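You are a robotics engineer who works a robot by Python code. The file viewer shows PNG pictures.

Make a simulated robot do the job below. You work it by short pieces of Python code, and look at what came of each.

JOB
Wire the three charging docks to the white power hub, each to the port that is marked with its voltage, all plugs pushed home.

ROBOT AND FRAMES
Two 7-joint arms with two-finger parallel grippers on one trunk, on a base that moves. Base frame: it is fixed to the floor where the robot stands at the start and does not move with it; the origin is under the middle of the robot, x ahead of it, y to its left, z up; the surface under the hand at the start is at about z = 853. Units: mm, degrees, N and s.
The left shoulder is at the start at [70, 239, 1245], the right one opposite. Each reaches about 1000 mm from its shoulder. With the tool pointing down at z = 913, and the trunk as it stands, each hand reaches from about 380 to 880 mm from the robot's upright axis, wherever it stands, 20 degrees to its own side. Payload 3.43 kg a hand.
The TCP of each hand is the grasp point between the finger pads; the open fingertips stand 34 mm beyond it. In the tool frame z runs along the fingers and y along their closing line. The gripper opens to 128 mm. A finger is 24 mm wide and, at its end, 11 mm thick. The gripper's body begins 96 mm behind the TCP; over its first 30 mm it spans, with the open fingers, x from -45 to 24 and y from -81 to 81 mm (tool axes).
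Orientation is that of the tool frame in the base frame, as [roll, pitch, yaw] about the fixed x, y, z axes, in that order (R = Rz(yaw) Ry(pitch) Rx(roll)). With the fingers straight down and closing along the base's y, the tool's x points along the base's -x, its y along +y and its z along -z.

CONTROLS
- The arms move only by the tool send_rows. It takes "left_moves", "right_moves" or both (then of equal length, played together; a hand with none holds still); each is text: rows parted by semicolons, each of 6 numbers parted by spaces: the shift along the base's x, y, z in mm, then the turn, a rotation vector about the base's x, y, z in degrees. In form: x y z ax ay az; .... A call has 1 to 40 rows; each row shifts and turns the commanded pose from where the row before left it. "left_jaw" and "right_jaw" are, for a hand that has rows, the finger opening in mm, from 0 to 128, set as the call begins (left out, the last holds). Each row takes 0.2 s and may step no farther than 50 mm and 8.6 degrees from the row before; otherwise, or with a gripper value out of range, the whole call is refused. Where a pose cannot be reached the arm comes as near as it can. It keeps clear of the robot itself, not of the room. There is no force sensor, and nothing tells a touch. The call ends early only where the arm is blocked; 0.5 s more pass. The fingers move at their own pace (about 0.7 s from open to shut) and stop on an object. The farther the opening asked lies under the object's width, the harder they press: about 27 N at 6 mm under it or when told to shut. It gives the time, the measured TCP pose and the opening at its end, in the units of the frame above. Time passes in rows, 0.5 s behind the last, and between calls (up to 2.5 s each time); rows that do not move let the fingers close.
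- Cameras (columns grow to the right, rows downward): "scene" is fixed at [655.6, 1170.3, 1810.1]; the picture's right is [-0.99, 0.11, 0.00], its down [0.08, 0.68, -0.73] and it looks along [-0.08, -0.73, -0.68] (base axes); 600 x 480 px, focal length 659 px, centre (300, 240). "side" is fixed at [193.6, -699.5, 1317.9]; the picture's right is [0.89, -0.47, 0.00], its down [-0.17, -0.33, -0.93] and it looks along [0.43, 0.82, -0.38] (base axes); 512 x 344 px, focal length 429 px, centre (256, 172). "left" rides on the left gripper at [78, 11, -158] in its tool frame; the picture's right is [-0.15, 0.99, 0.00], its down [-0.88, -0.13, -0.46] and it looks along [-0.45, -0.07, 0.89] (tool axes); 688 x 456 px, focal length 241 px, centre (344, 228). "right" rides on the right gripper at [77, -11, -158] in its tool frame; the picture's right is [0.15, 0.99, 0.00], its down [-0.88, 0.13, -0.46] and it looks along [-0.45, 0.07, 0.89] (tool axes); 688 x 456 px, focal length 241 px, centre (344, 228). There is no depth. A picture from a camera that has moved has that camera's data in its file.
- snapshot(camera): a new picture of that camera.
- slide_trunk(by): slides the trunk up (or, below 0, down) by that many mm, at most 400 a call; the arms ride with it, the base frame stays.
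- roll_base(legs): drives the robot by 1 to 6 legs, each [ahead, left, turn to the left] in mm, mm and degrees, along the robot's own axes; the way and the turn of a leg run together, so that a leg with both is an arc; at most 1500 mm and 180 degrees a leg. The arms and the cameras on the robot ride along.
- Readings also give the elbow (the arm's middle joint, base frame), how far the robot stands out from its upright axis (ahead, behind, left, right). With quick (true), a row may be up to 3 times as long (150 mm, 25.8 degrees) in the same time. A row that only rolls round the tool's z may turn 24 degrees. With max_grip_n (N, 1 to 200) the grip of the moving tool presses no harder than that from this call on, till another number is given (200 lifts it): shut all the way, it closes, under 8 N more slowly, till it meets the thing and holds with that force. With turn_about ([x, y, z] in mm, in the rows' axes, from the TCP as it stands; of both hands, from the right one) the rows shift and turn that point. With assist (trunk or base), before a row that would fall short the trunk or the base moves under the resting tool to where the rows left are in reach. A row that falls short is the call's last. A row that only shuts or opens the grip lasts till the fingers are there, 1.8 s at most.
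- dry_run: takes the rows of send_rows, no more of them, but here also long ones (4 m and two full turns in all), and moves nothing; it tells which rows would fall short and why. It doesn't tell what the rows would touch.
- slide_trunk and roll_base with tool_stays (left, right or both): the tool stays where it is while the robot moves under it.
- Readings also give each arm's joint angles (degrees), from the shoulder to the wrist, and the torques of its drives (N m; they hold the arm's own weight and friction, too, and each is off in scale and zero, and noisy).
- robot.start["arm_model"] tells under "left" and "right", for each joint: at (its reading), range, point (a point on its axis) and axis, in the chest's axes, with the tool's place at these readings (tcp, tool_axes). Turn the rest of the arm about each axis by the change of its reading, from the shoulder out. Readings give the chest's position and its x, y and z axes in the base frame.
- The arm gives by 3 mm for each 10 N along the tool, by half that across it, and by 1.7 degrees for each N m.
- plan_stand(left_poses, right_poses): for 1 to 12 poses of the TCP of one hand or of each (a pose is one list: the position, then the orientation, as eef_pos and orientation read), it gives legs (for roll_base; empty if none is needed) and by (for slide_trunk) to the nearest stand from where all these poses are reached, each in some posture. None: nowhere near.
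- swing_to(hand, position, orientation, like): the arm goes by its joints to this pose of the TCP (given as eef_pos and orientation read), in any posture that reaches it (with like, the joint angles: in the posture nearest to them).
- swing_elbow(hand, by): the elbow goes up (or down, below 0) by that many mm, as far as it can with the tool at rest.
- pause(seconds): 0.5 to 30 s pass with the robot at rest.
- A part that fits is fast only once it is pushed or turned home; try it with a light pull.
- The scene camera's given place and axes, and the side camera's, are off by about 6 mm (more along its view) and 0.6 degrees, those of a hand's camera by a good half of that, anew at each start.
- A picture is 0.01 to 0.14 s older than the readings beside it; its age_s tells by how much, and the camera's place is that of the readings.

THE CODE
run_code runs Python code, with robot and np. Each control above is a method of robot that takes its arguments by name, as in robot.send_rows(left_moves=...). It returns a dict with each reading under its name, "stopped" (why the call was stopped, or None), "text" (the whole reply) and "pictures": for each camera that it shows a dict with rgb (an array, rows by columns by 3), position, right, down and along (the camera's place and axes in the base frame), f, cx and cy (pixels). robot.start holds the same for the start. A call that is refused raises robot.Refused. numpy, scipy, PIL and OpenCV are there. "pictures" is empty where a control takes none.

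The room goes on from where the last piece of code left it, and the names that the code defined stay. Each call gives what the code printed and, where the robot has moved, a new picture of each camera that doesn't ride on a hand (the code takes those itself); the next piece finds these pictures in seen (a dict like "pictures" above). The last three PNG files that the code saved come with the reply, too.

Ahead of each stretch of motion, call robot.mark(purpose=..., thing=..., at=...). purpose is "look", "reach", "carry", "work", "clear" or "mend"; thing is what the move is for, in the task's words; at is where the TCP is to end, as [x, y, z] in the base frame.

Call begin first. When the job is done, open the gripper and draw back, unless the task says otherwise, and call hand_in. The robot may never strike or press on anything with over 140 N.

Request:
begin()

```text
The code runs in /workdir/runs/start0.
time_s: 0.0
left_eef_pos: [441.6, 277.9, 1183.5]
left_orientation: [-179.8, -0.1, -179.8]
left_finger_gap: 127.9
left_joint angles: [124.3, 56.7, -100.8, 126.7, 115.6, -93.4, 69.1]
left_joint torques: [15.07, -5.9, 8.22, -3.23, 0.04, -0.06, -0.07]
left_elbow: [288.9, 578.5, 1385.1]
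right_eef_pos: [514.5, -89.0, 1154.8]
right_orientation: [179.9, 0.0, 180.0]
right_finger_gap: 127.9
right_joint angles: [118.9, 28.2, -103.4, 112.2, -66.3, 81.8, -100.7]
right_joint torques: [21.96, -2.68, 7.71, -1.81, 0.22, 0.07, 0.02]
right_elbow: [415.1, -414.4, 1425.2]
trunk travel left (down, up): [-725.0, 215.0]
robot x, y, heading: [0.0, 0.4, 0.2]
stands out: [560.0, 299.0, 655.0, 486.0]
chest position: [4.9, 1.5, 1244.0]
chest axes: [[1.0, 0.0, -0.0037], [0.0, 1.0, -0.0008], [0.0037, 0.0008, 1.0]]
at 0 s; pictures: scene, side
```

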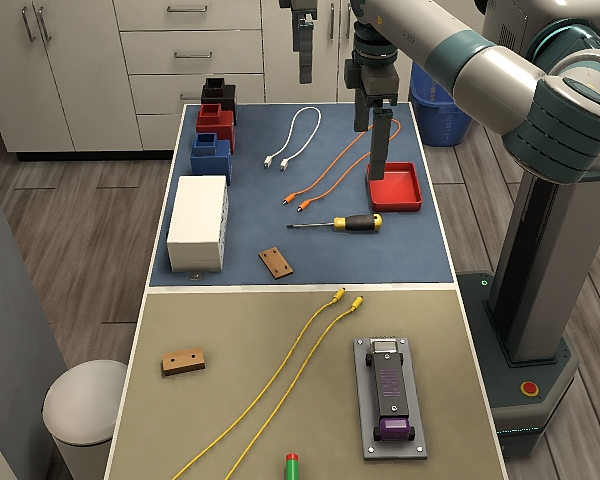

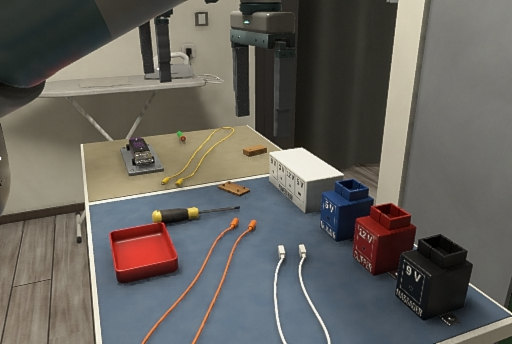

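```python
import numpy as np, cv2
from PIL import Image
print(robot.start.keys())
P={}
for c in ['scene','side','left','right']:
    r=robot.snapshot(camera=c)
    p=r['pictures'][c]; P[c]=p
    print(c,{k:v for k,v in p.items() if k!='rgb'})
def save(p,name,box=None,s=2):
    im=Image.fromarray(p['rgb'] if isinstance(p,dict) else p)
    if box: im=im.crop(box)
    im=im.resize((int(im.width*s),int(im.height*s)),Image.LANCZOS); im.save(name)
save(P['left'],'l.png'); save(P['right'],'r.png'); save(P['side'],'s.png',(240,130,512,344),5)
print(robot.start['arm_model'])
```

```text
dict_keys(['stopped', 'text', 'time_s', 'left_eef_pos', 'left_orientation', 'left_finger_gap', 'left_joint angles', 'left_joint torques', 'left_elbow', 'right_eef_pos', 'right_orientation', 'right_finger_gap', 'right_joint angles', 'right_joint torques', 'right_elbow', 'trunk travel left (down, up)', 'robot x, y, heading', 'stands out', 'chest position', 'chest axes', 'pictures', 'arm_model'])
scene {'position': array([ 655.6, 1170.3, 1810.1]), 'right': array([-0.9938,  0.1111,  0.    ]), 'down': array([ 0.0756,  0.6766, -0.7325]), 'along': array([-0.0813, -0.728 , -0.6808]), 'f': 659.4, 'cx': 300.0, 'cy': 240.0, 'age_s': 0.04}
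side {'position': array([ 193.6, -699.5, 1317.9]), 'right': array([ 0.8853, -0.4651,  0.    ]), 'down': array([-0.1745, -0.3321, -0.927 ]), 'along': array([ 0.4311,  0.8206, -0.3751]), 'f': 429.4, 'cx': 256.0, 'cy': 172.0, 'age_s': 0.034}
left {'position': array([ 365. ,  288.6, 1343.9]), 'right': array([ 0.1443,  0.9895, -0.0044]), 'down': array([ 0.8813, -0.1264,  0.4553]), 'along': array([ 0.45  , -0.0696, -0.8903]), 'f': 241.2, 'cx': 344.0, 'cy': 228.0, 'age_s': 0.033}
right {'position': array([ 436.2, -101.3, 1313.3]), 'right': array([-1.449e-01,  9.895e-01, -3.000e-04]), 'down': array([0.8809, 0.1292, 0.4552]), 'along': array([ 0.4504,  0.0657, -0.8904]), 'f': 241.2, 'cx': 344.0, 'cy': 228.0, 'age_s': 0.042}
{'left': {'at': [124.35, 56.71, -100.84, 126.7, 115.56, -93.38, 69.06], 'range': [[-66.0, 170.0], [-23.0, 147.0], [-147.0, 147.0], [2.0, 144.0], [-164.0, 164.0], [-115.0, 115.0], [-172.0, 172.0]], 'point': [[65.4, 162.3, 0.7], [65.4, 238.4, 0.8], [123.5, 345.8, 40.9], [284.6, 578.8, 144.6], [350.2, 489.8, 165.6], [432.0, 276.5, 179.8], [432.4, 276.4, 124.8]], 'axis': [[0.0, -1.0, -0.0008], [-0.5673, -0.0007, 0.8235], [-0.4521, -0.8356, -0.3121], [0.4277, 0.104, -0.8979], [-0.3575, 0.9318, -0.0624], [-0.9335, -0.3585, -0.0057], [-0.0065, 0.0012, 1.0]], 'slides': [False, False, False, False, False, False, False], 'tcp': [433.6, 276.2, -56.2], 'tool_axes': [[-1.0, -0.0011, -0.0065], [-0.0011, 1.0, -0.0012], [0.0065, -0.0012, -1.0]]}, 'right': {'at': [118.85, 28.23, -103.39, 112.15, -66.27, 81.77, -100.75], 'range': [[-66.0, 170.0], [-23.0, 147.0], [-147.0, 147.0], [2.0, 144.0], [-164.0, 164.0], [-115.0, 115.0], [-172.0, 172.0]], 'point': [[65.4, -164.3, 0.5], [65.4, -240.4, 0.4], [164.4, -301.3, 55.4], [412.1, -415.3, 184.3], [461.8, -314.3, 182.3], [504.5, -91.8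, 150.0], [504.8, -91.7, 95.0]], 'axis': [[0.0, -1.0, -0.0008], [0.4858, 0.0007, -0.8741], [0.7701, -0.4734, 0.4276], [-0.3768, 0.2033, 0.9037], [0.1863, 0.9723, -0.141], [-0.9823, 0.1873, -0.0065], [0.0067, 0.0009, -1.0]], 'slides': [False, False, False, False, False, False, False], 'tcp': [506.0, -91.5, -86.0], 'tool_axes': [[-1.0, 0.0009, -0.0067], [0.0009, 1.0, 0.0009], [0.0067, 0.0009, -1.0]]}}
at 0 s; pictures: l.png, r.png, s.png
```

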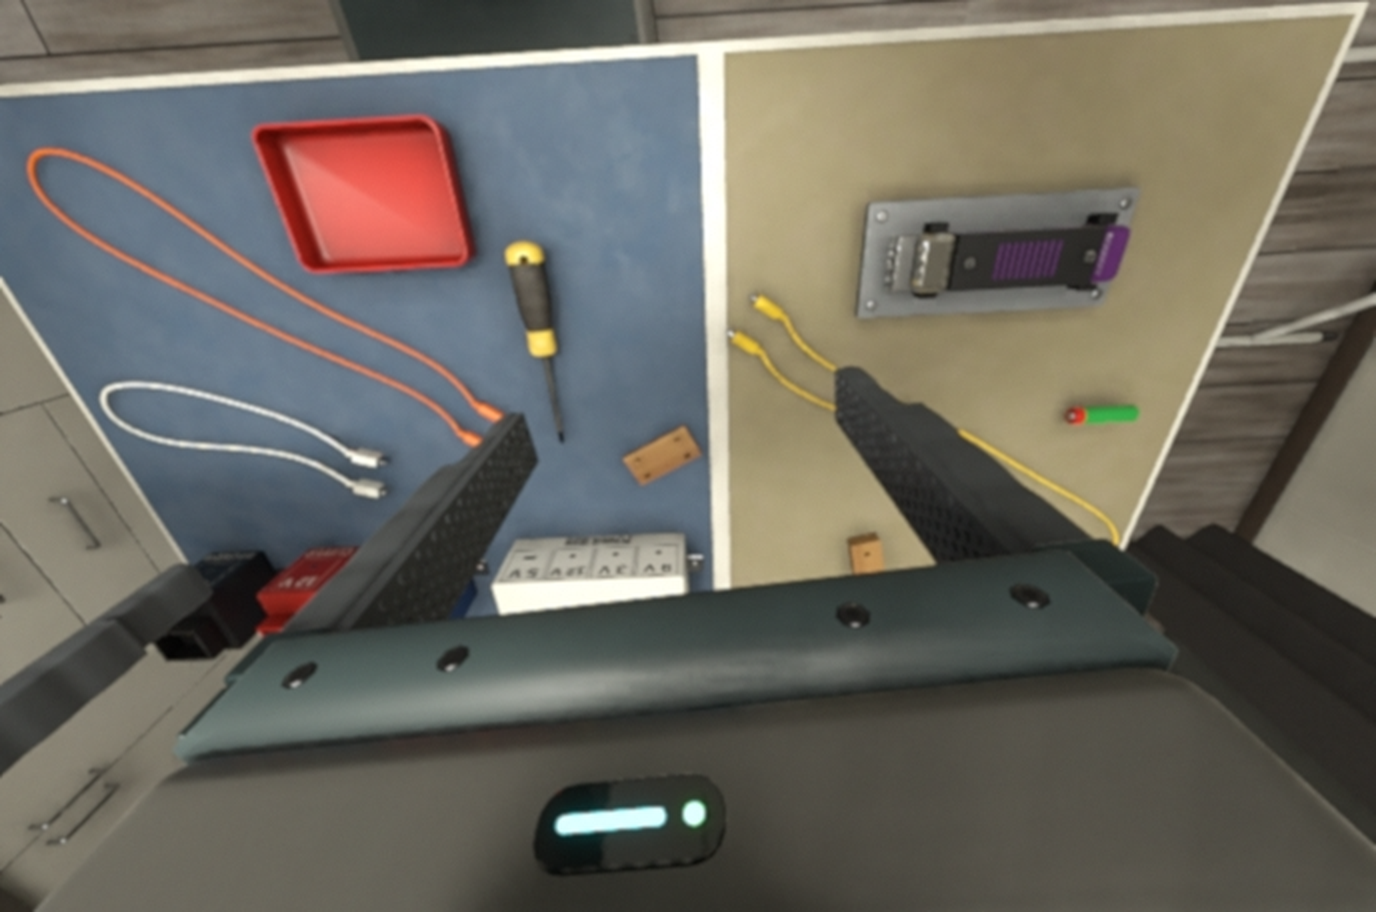

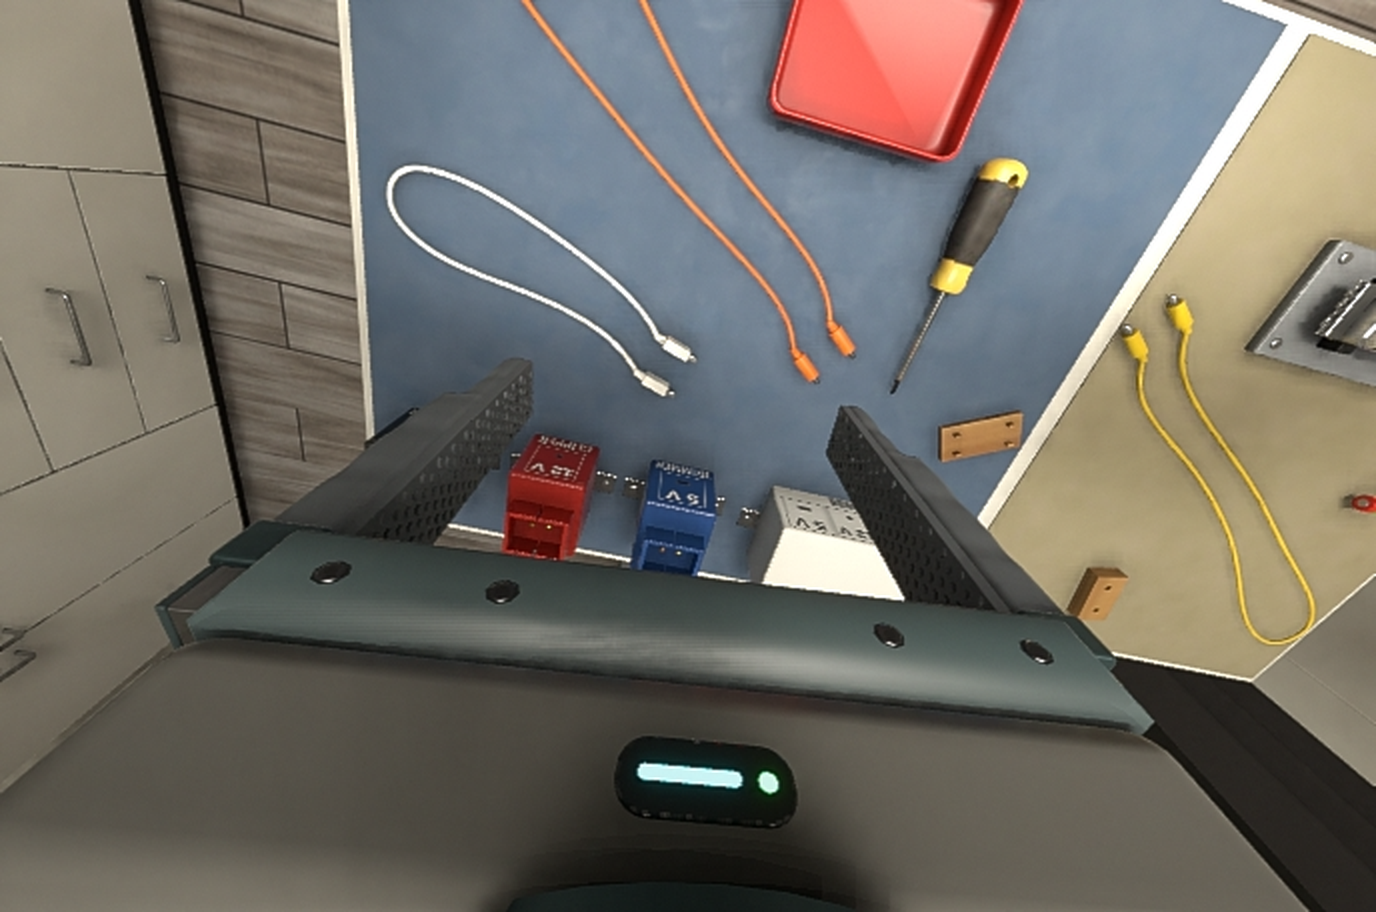

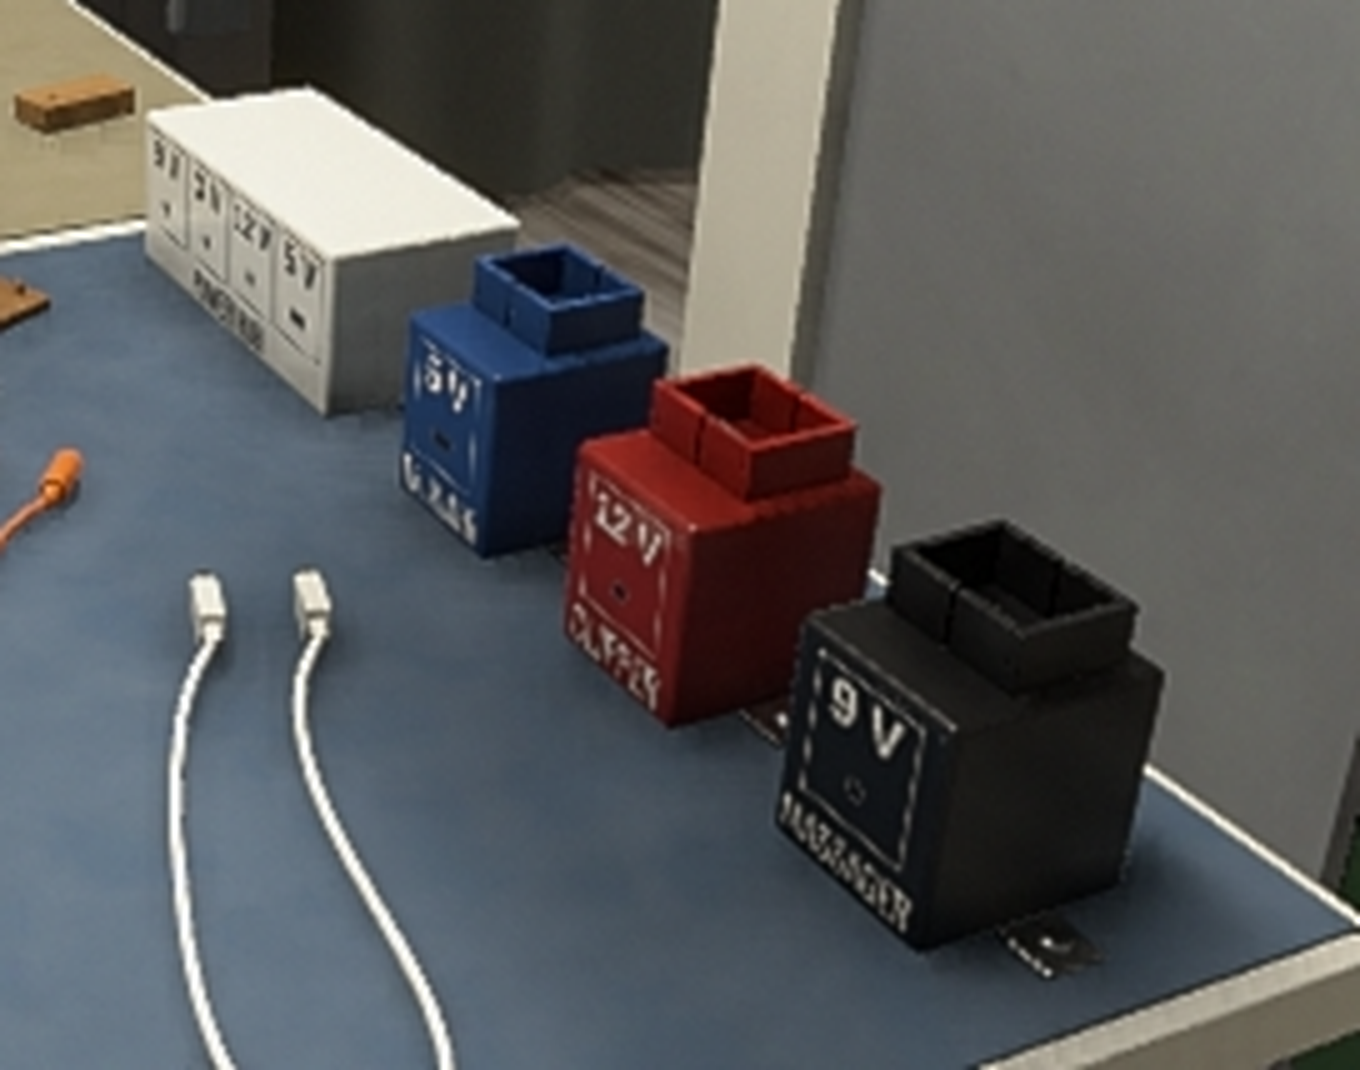

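```python
def snap(c,n=4):
    ims=[]
    for i in range(n):
        p=robot.snapshot(camera=c)['pictures'][c]; ims.append(p['rgb'].astype(np.float32))
    p=dict(p); p['rgb']=np.clip(np.mean(ims,0)+.5,0,255).astype(np.uint8); return p
P0={c:snap(c,6) for c in ['scene','side','left','right']}
def mont(items,name,cols=None,W=None):
    ims=[]
    for p,box,s in items:
        im=Image.fromarray(p['rgb']).crop(box); ims.append(im.resize((int(im.width*s),int(im.height*s)),Image.BICUBIC))
    cols=cols or len(ims)
    w=max(i.width for i in ims); h=max(i.height for i in ims)
    rows=(len(ims)+cols-1)//cols
    M=Image.new('RGB',(w*cols,h*rows))
    for k,i in enumerate(ims): M.paste(i,((k%cols)*w,(k//cols)*h))
    M.save(name)
mont([(P0['right'],(310,155,360,205),10),(P0['right'],(385,152,435,202),10),(P0['right'],(552,138,602,188),10),
(P0['left'],(160,210,210,260),10),(P0['left'],(215,185,265,235),10),(P0['left'],(355,138,405,188),10)],'a.png',3)
mont([(P0['scene'],(255,140,305,190),10),(P0['scene'],(272,178,322,228),10),(P0['scene'],(322,275,372,325),10),
(P0['side'],(266,228,316,278),10),(P0['side'],(218,202,268,252),10),(P0['side'],(150,158,200,208),10)],'b.png',3)
mont([(P0['left'],(230,255,360,315),10),(P0['right'],(240,205,370,265),10)],'c.png',1)
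```

```text
at 0 s; pictures: a.png, b.png, c.png
```

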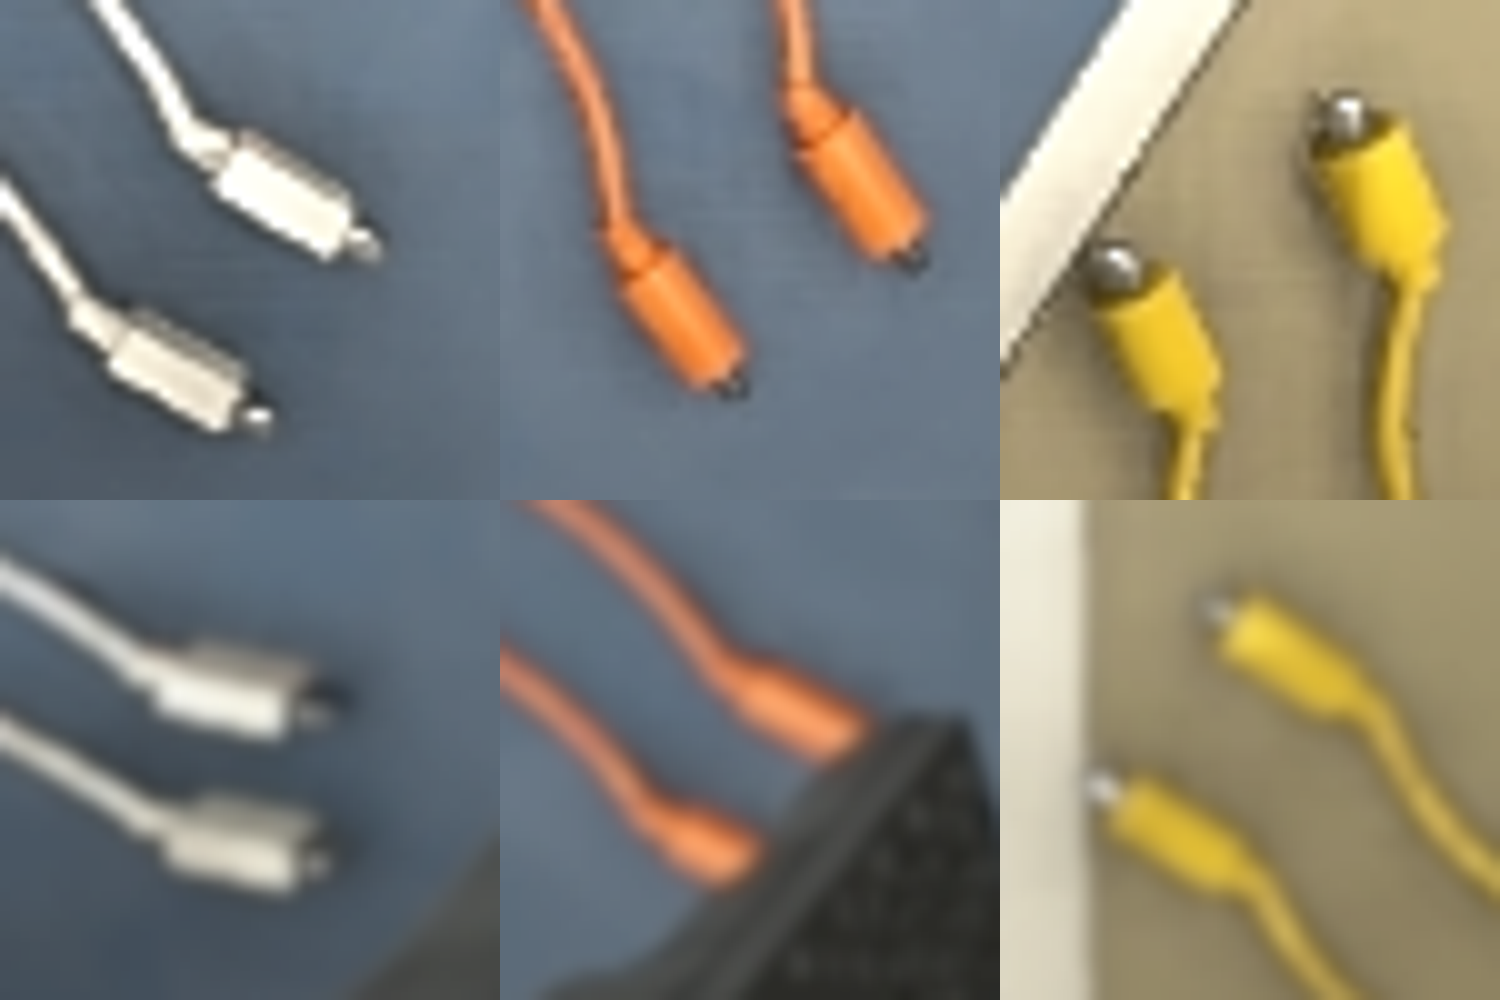

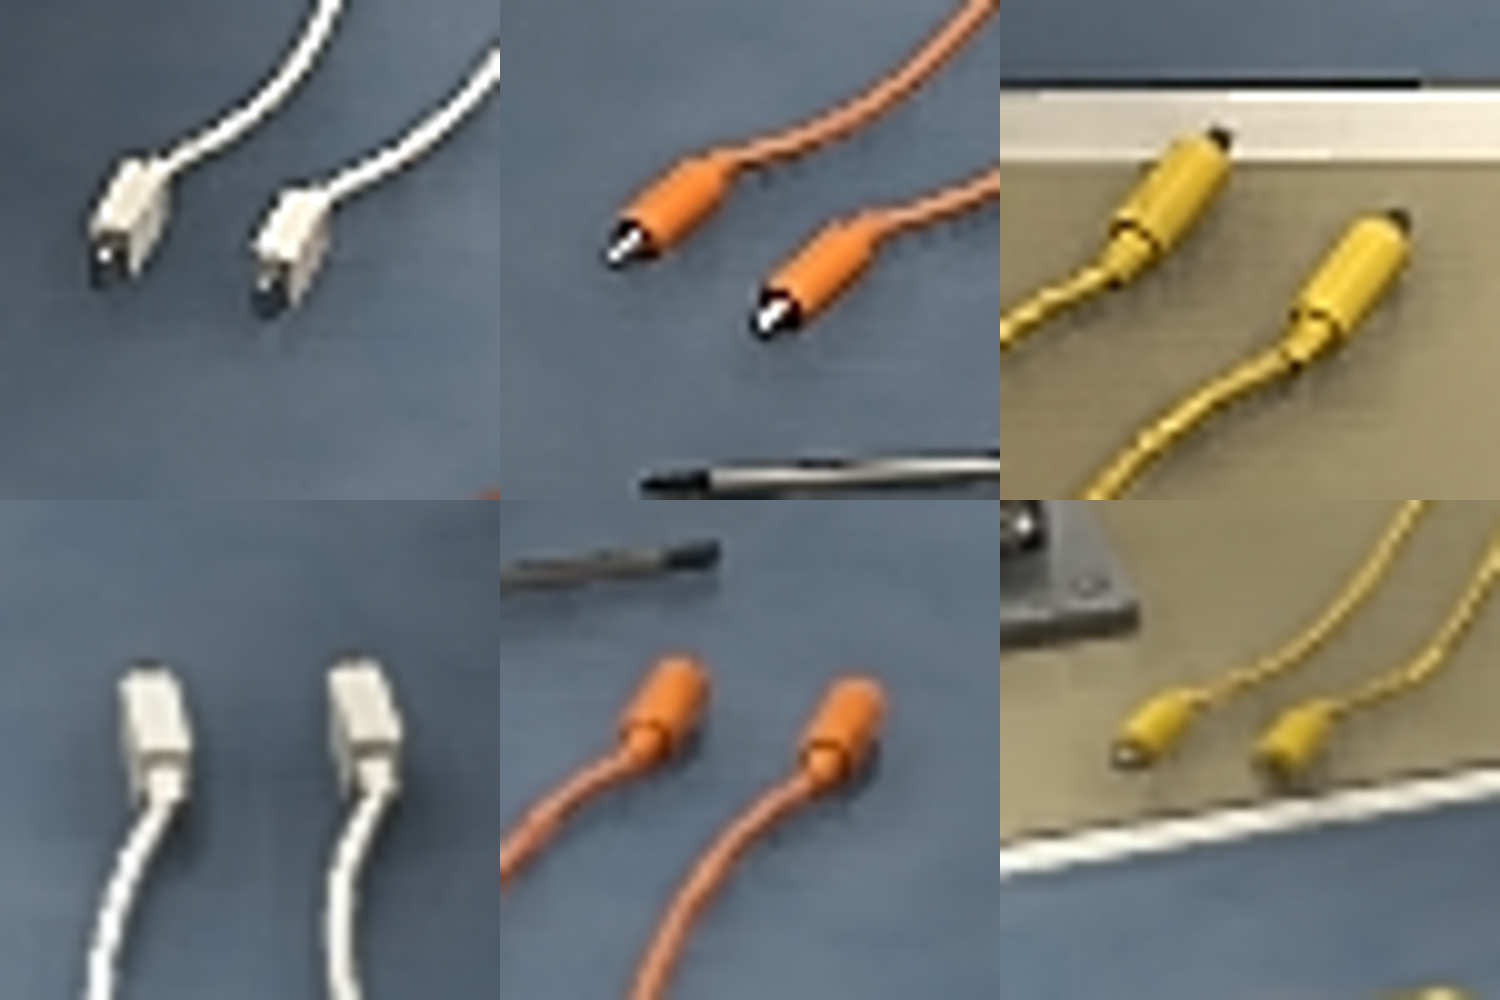

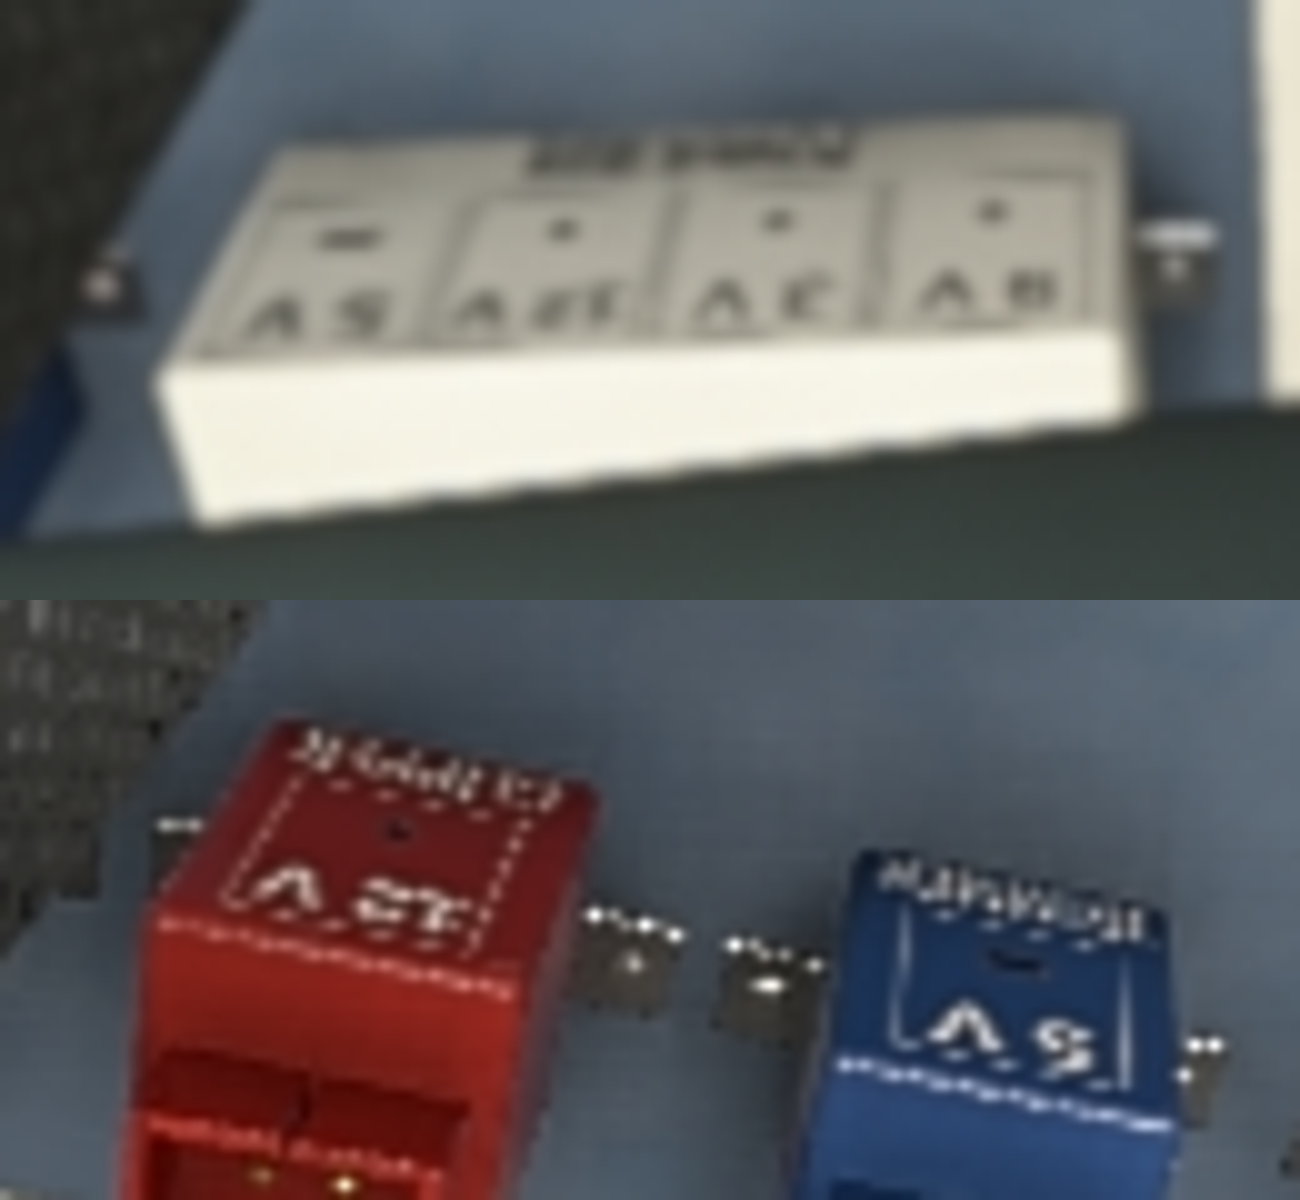

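```python
from scipy.spatial.transform import Rotation as Rot
def ray(p,u,v):
    d=p['along']+p['right']*(u-p['cx'])/p['f']+p['down']*(v-p['cy'])/p['f']; return d/np.linalg.norm(d)
def onz(p,u,v,z):
    d=ray(p,u,v); return p['position']+d*(z-p['position'][2])/d[2]
def onx(p,u,v,x):
    d=ray(p,u,v); return p['position']+d*(x-p['position'][0])/d[0]
def proj(p,X):
    q=np.asarray(X,float)-p['position']; z=q@p['along']
    return np.stack([p['cx']+p['f']*(q@p['right'])/z,p['cy']+p['f']*(q@p['down'])/z],-1)
def tri(obs):
    A=np.zeros((3,3));b=np.zeros(3)
    for p,u,v in obs:
        d=ray(p,u,v);M=np.eye(3)-np.outer(d,d);A+=M;b+=M@p['position']
    X=np.linalg.solve(A,b); return X,[np.round(proj(p,X)-[u,v],1) for p,u,v in obs]
np.set_printoptions(precision=2,suppress=True,linewidth=160)
def ortho(p,z,x0,x1,y0,y1,s=1):
    # picture: up = +x, left = +y
    xs=np.arange(x1,x0,-1/s); ys=np.arange(y1,y0,-1/s)
    X=np.stack(list(np.meshgrid(xs,ys,indexing='ij'))+[np.full((len(xs),len(ys)),z)],-1)
    uv=(proj(p,X)-0.5).astype(np.float32)
    im=cv2.remap(p['rgb'],uv[...,0],uv[...,1],cv2.INTER_CUBIC)
    return im
def grid(im,x0,x1,y0,y1,s,st=100):
    im=im.copy()
    for x in range(int(np.ceil(x0/st))*st,x1,st):
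        r=int((x1-x)*s); cv2.line(im,(0,r),(im.shape[1],r),(0,255,255),1); cv2.putText(im,str(x),(2,r-2),0,.4,(0,255,255))
    for y in range(int(np.ceil(y0/st))*st,y1,st):
        c=int((y1-y)*s); cv2.line(im,(c,0),(c,im.shape[0]),(0,255,255),1); cv2.putText(im,str(y),(c+2,12),0,.4,(0,255,255))
    return im
b=(280,950,-450,900)
for c in ['scene','left','right']:
    Image.fromarray(grid(ortho(P0[c],856,*b),*b,1)).save(c+'_o.png')
```

```text
at 0 s; pictures: scene_o.png, left_o.png, right_o.png
```

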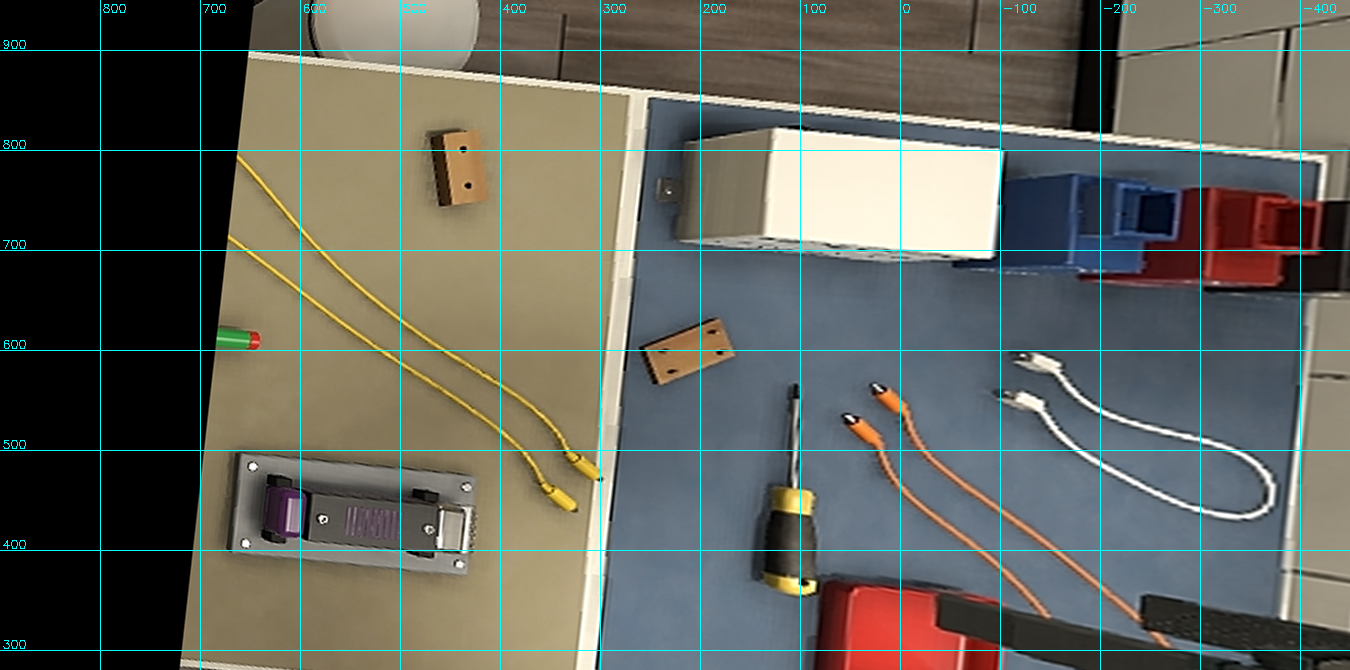

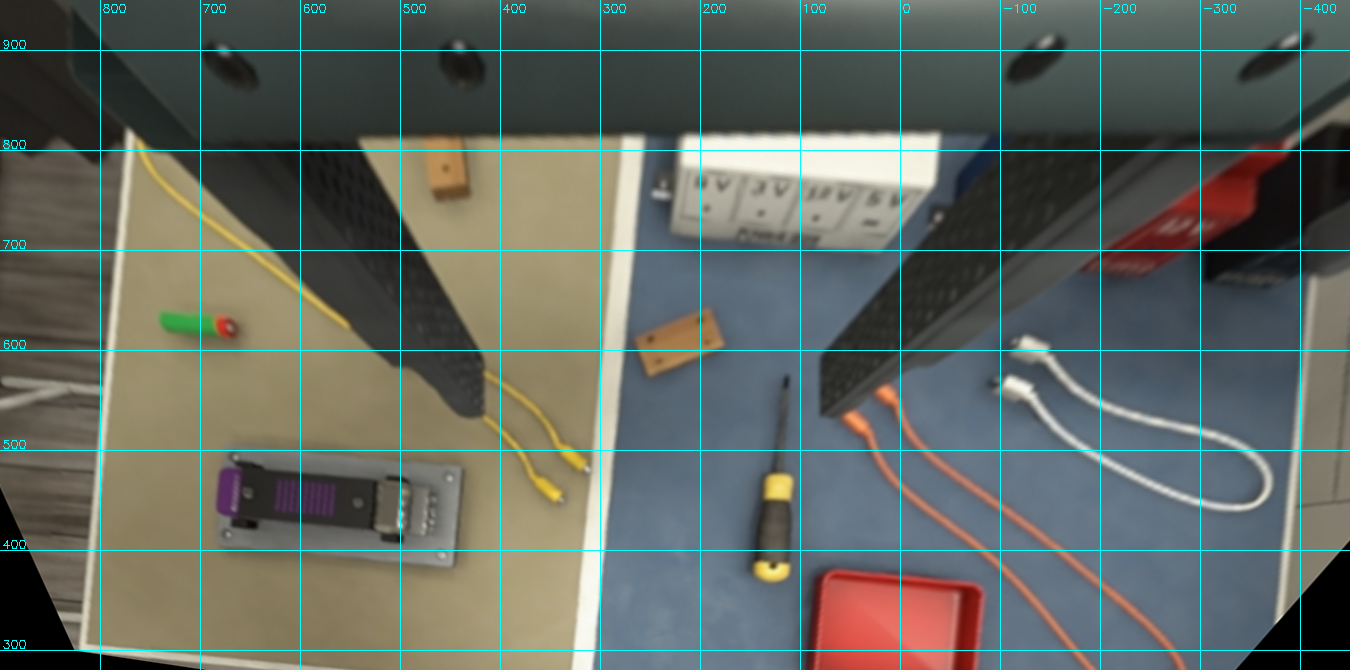

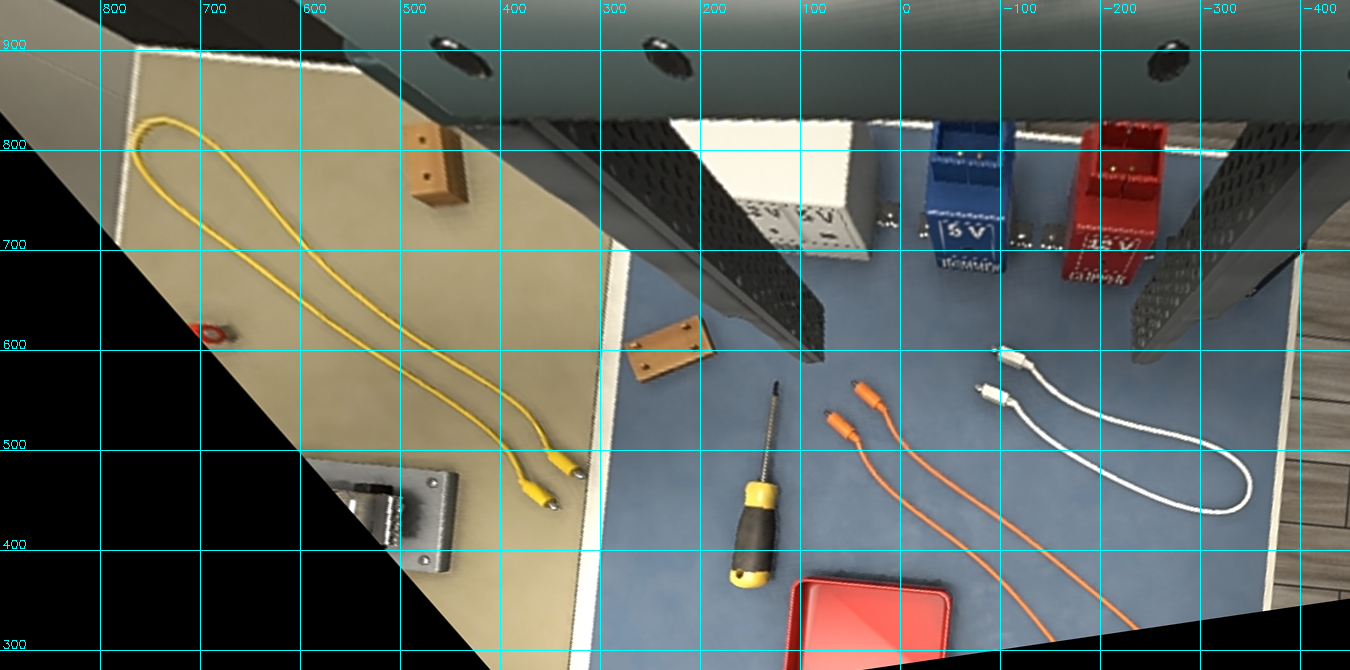

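```python
def zoom(p,box,s,marks=None,step=10):
    im=cv2.resize(p['rgb'][box[1]:box[3],box[0]:box[2]],None,fx=s,fy=s,interpolation=cv2.INTER_CUBIC).copy()
    for u in range(-(-box[0]//step)*step,box[2],step):
        x=int((u-box[0])*s); cv2.line(im,(x,0),(x,8),(0,255,255),1); cv2.putText(im,str(u),(x+2,18),0,.38,(0,255,255))
    for v in range(-(-box[1]//step)*step,box[3],step):
        y=int((v-box[1])*s); cv2.line(im,(0,y),(8,y),(0,255,255),1); cv2.putText(im,str(v),(9,y+4),0,.38,(0,255,255))
    if marks is not None:
        for m in np.atleast_2d(marks):
            x,y=int(round((m[0]-box[0])*s)),int(round((m[1]-box[1])*s)); cv2.drawMarker(im,(x,y),(0,255,0),cv2.MARKER_CROSS,9,1)
    return im
def tile(ims,name,cols=None):
    cols=cols or len(ims); w=max(i.shape[1] for i in ims); h=max(i.shape[0] for i in ims); rows=-(-len(ims)//cols)
    M=np.zeros((h*rows,w*cols,3),np.uint8)
    for k,i in enumerate(ims): M[(k//cols)*h:(k//cols)*h+i.shape[0],(k%cols)*w:(k%cols)*w+i.shape[1]]=i
    Image.fromarray(M).save(name)
def pose(r,h):
    return np.array(r[h+'_eef_pos'],float),Rot.from_euler('xyz',r[h+'_orientation'],degrees=True).as_matrix()
for h in ['left','right']:
    t,R=pose(robot.start,h); p=P0[h]
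    print(h,R.T@(p['position']-t),R.T@p['right'],R.T@p['down'],R.T@p['along'])
ims=[]
for h in ['left','right']:
    t,R=pose(robot.start,h); p=P0[h]
    pts=np.array([[x,y,z] for x in(-12,12) for y in(-75,-64,64,75) for z in (34,)])
    uv=proj(p,t+pts@R.T); print(uv)
    ims+= [zoom(p,(215,165,295,255),8,uv),zoom(p,(390,165,470,255),8,uv)]
tile(ims,'a.png',2)
```

```text
left [  76.84   10.41 -160.3 ] [-0.15  0.99  0.  ] [-0.88 -0.13 -0.46] [-0.45 -0.07  0.89]
right [  78.3   -12.02 -158.52] [0.14 0.99 0.  ] [-0.88  0.13 -0.45] [-0.45  0.06  0.89]
[[265.5  228.78]
 [277.26 227.18]
 [420.35 207.82]
 [433.21 206.08]
 [257.3  204.32]
 [269.65 202.56]
 [420.21 181.05]
 [433.77 179.12]]
[[257.05 209.18]
 [269.92 210.9 ]
 [413.51 230.04]
 [425.34 231.62]
 [256.54 182.3 ]
 [270.11 184.21]
 [421.22 205.42]
 [433.65 207.16]]
at 0 s; pictures: a.png
```

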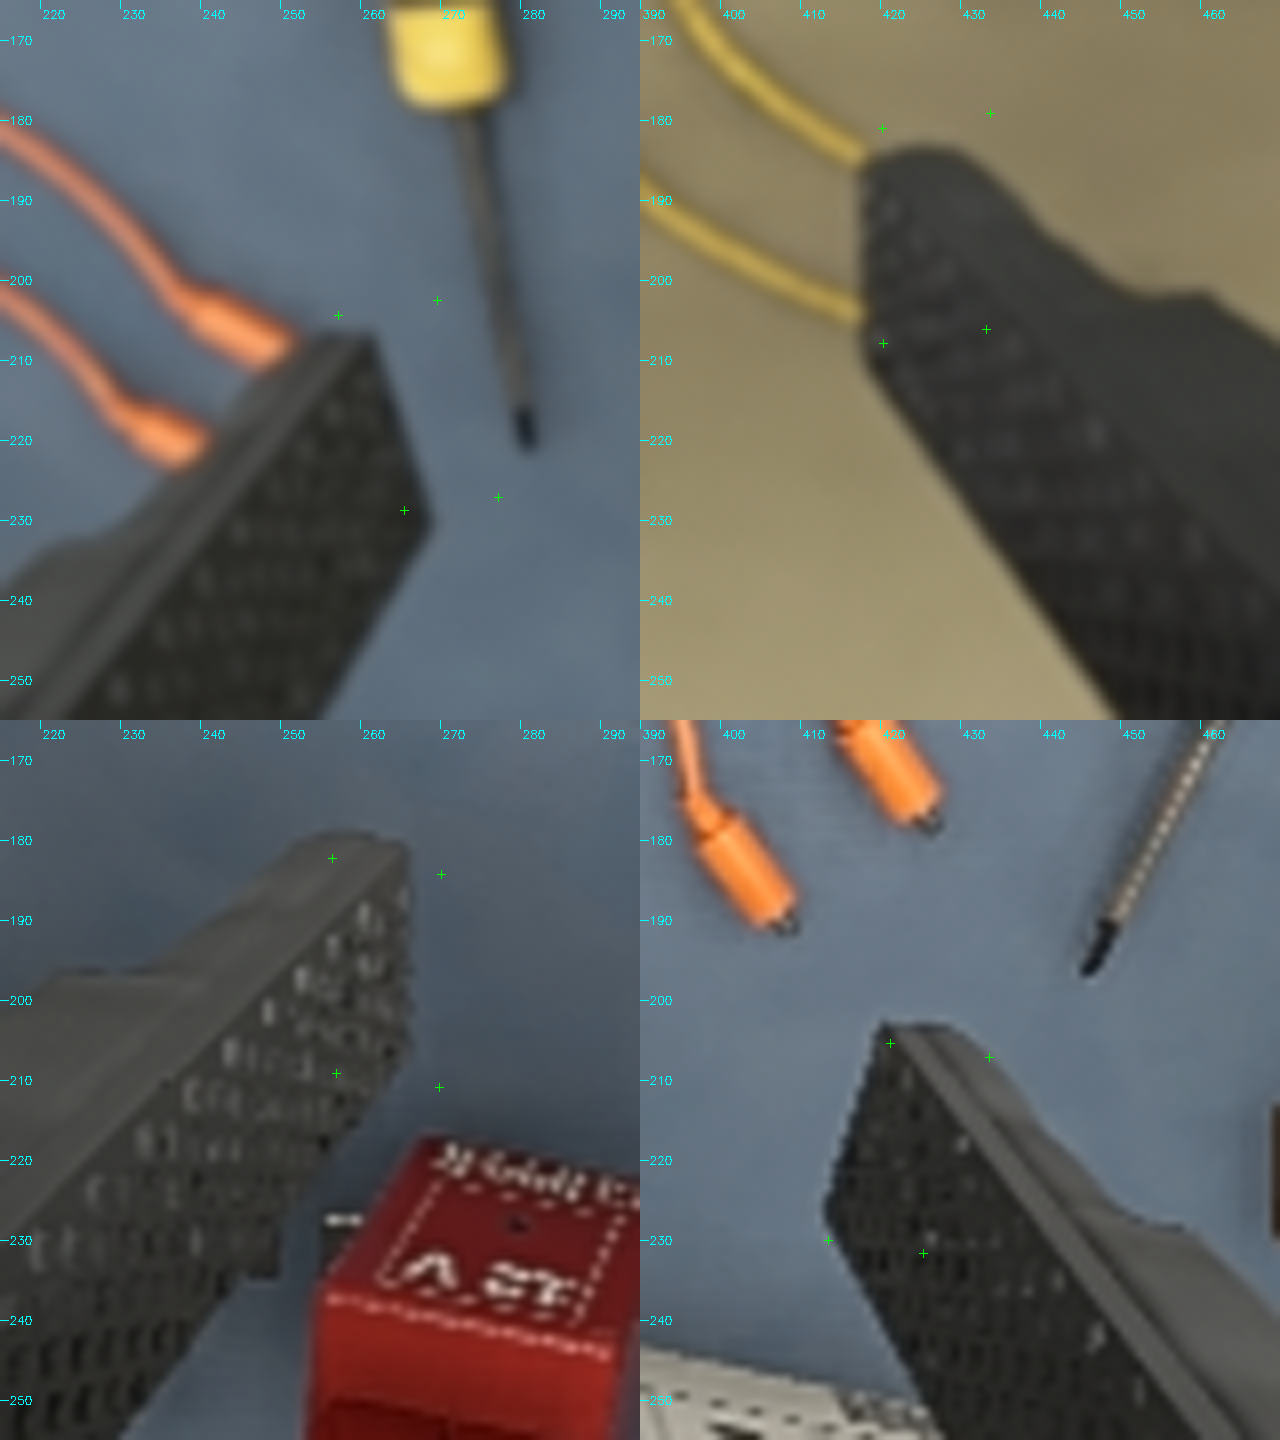

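```python
for i in range(3):
    r=robot.snapshot(camera='left'); print({k:v for k,v in r.items() if k not in('pictures',)}); print(r['pictures']['left']['position'],r['pictures']['left']['along'])
R0=np.diag([-1.,1,-1])
def Rx(a): return Rot.from_euler('x',a,degrees=True).as_matrix()
def Ry(a): return Rot.from_euler('y',a,degrees=True).as_matrix()
def Rz(a): return Rot.from_euler('z',a,degrees=True).as_matrix()
def rowsfrom(poses):
    out=[]
    for (t0,Ra),(t1,Rb) in zip(poses[:-1],poses[1:]):
        out.append(np.r_[t1-t0,Rot.from_matrix(Rb@Ra.T).as_rotvec(degrees=True)])
    return '; '.join(' '.join('%.3f'%v for v in o) for o in out)
def tipPose(tip,R): return (np.array(tip,float)-34*R[:,2],R)
L0=pose(robot.start,'left'); Q0=pose(robot.start,'right')
RL=Rx(-45)@R0; RR=Rx(45)@R0
print(RL[:,2],RR[:,2])
Lp=[L0,tipPose([590,-100,960],Rz(68)@R0),tipPose([590,-100,857],Rz(68)@R0),tipPose([590,-100,920],Rz(68)@R0),tipPose([586,-40,960],RL),tipPose([586,-40,960],RL),tipPose([586,-40,960],RL)]
Qa=tipPose([520,-300,1100],RR)
Qp=[Q0,Qa,Qa,Qa,Qa,tipPose([560,-80,1000],RR),tipPose([560,-30,960],RR)]
r=robot.dry_run(left_moves=rowsfrom(Lp),right_moves=rowsfrom(Qp),left_jaw=12,right_jaw=30)
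print(r)
```

```text
{'stopped': None, 'text': 'taken', 'taken': ''}
[ 365.   288.6 1343.9] [ 0.45 -0.07 -0.89]
{'stopped': None, 'text': 'taken', 'taken': ''}
[ 365.   288.6 1343.9] [ 0.45 -0.07 -0.89]
{'stopped': None, 'text': 'taken', 'taken': ''}
[ 365.   288.6 1343.9] [ 0.45 -0.07 -0.89]
[ 0.   -0.71 -0.71] [ 0.    0.71 -0.71]
{'stopped': None, 'text': 'every row is in reach', 'every row is in reach': '', 'pictures': {}}
at 0 s; pictures: scene, side
```

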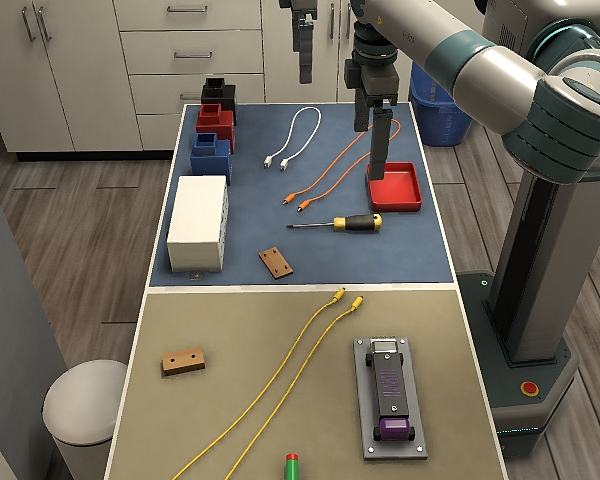

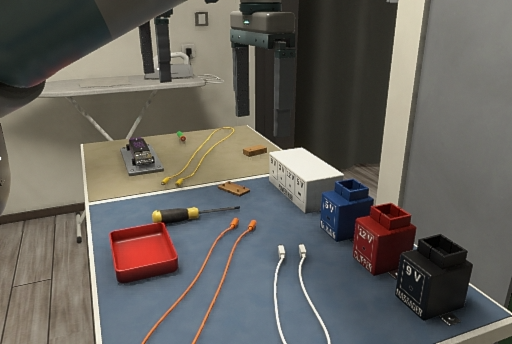

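```python
for dx in (0,20,26):
    Lp=[L0,tipPose([586,-40,960],RL),tipPose([586,-40,960],RL)]
    Qp=[Q0,tipPose([586-dx,-100,1020],RR),tipPose([586-dx,-30,960],RR)]
    print(dx,robot.dry_run(left_moves=rowsfrom(Lp),right_moves=rowsfrom(Qp),left_jaw=12,right_jaw=30)['text'])
Lp=[L0,tipPose([586,-40,960],R0)];Qp=[Q0,tipPose([586,-45,960],R0)]
print(robot.dry_run(left_moves=rowsfrom(Lp),right_moves=rowsfrom(Qp),left_jaw=12,right_jaw=30)['text'])
print(robot.start['text'])
tile([zoom(P0['side'],(258,140,378,240),8),zoom(P0['side'],(350,195,480,330),7)],'a.png',2)
tile([zoom(P0['scene'],(160,165,240,285),8),zoom(P0['scene'],(180,70,260,190),8)],'b.png',2)
```

```text
0 every row is in reach
20 every row is in reach
26 every row is in reach
left hand would fall short: row 1 (row 1: the arm would meet the other arm; short by 84.0 mm and 0.0 degrees; another posture of the arm reaches the last pose; with assist the robot looks for a place from which the rows are in reach)
right hand would fall short: row 1 (row 1: the arm would meet the other arm; short by 32.0 mm and 0.0 degrees; another posture of the arm reaches the last pose; with assist the robot looks for a place from which the rows are in reach)
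time_s: 0.0
left_eef_pos: [441.6, 277.9, 1183.5]
left_orientation: [-179.8, -0.1, -179.8]
left_finger_gap: 127.9
left_joint angles: [124.3, 56.7, -100.8, 126.7, 115.6, -93.4, 69.1]
left_joint torques: [15.07, -5.9, 8.22, -3.23, 0.04, -0.06, -0.07]
left_elbow: [288.9, 578.5, 1385.1]
right_eef_pos: [514.5, -89.0, 1154.8]
right_orientation: [179.9, 0.0, 180.0]
right_finger_gap: 127.9
right_joint angles: [118.9, 28.2, -103.4, 112.2, -66.3, 81.8, -100.7]
right_joint torques: [21.96, -2.68, 7.71, -1.81, 0.22, 0.07, 0.02]
right_elbow: [415.1, -414.4, 1425.2]
trunk travel left (down, up): [-725.0, 215.0]
robot x, y, heading: [0.0, 0.4, 0.2]
stands out: [560.0, 299.0, 655.0, 486.0]
chest position: [4.9, 1.5, 1244.0]
chest axes: [[1.0, 0.0, -0.0037], [0.0, 1.0, -0.0008], [0.0037, 0.0008, 1.0]]
at 0 s; pictures: scene, side, a.png, b.png
```

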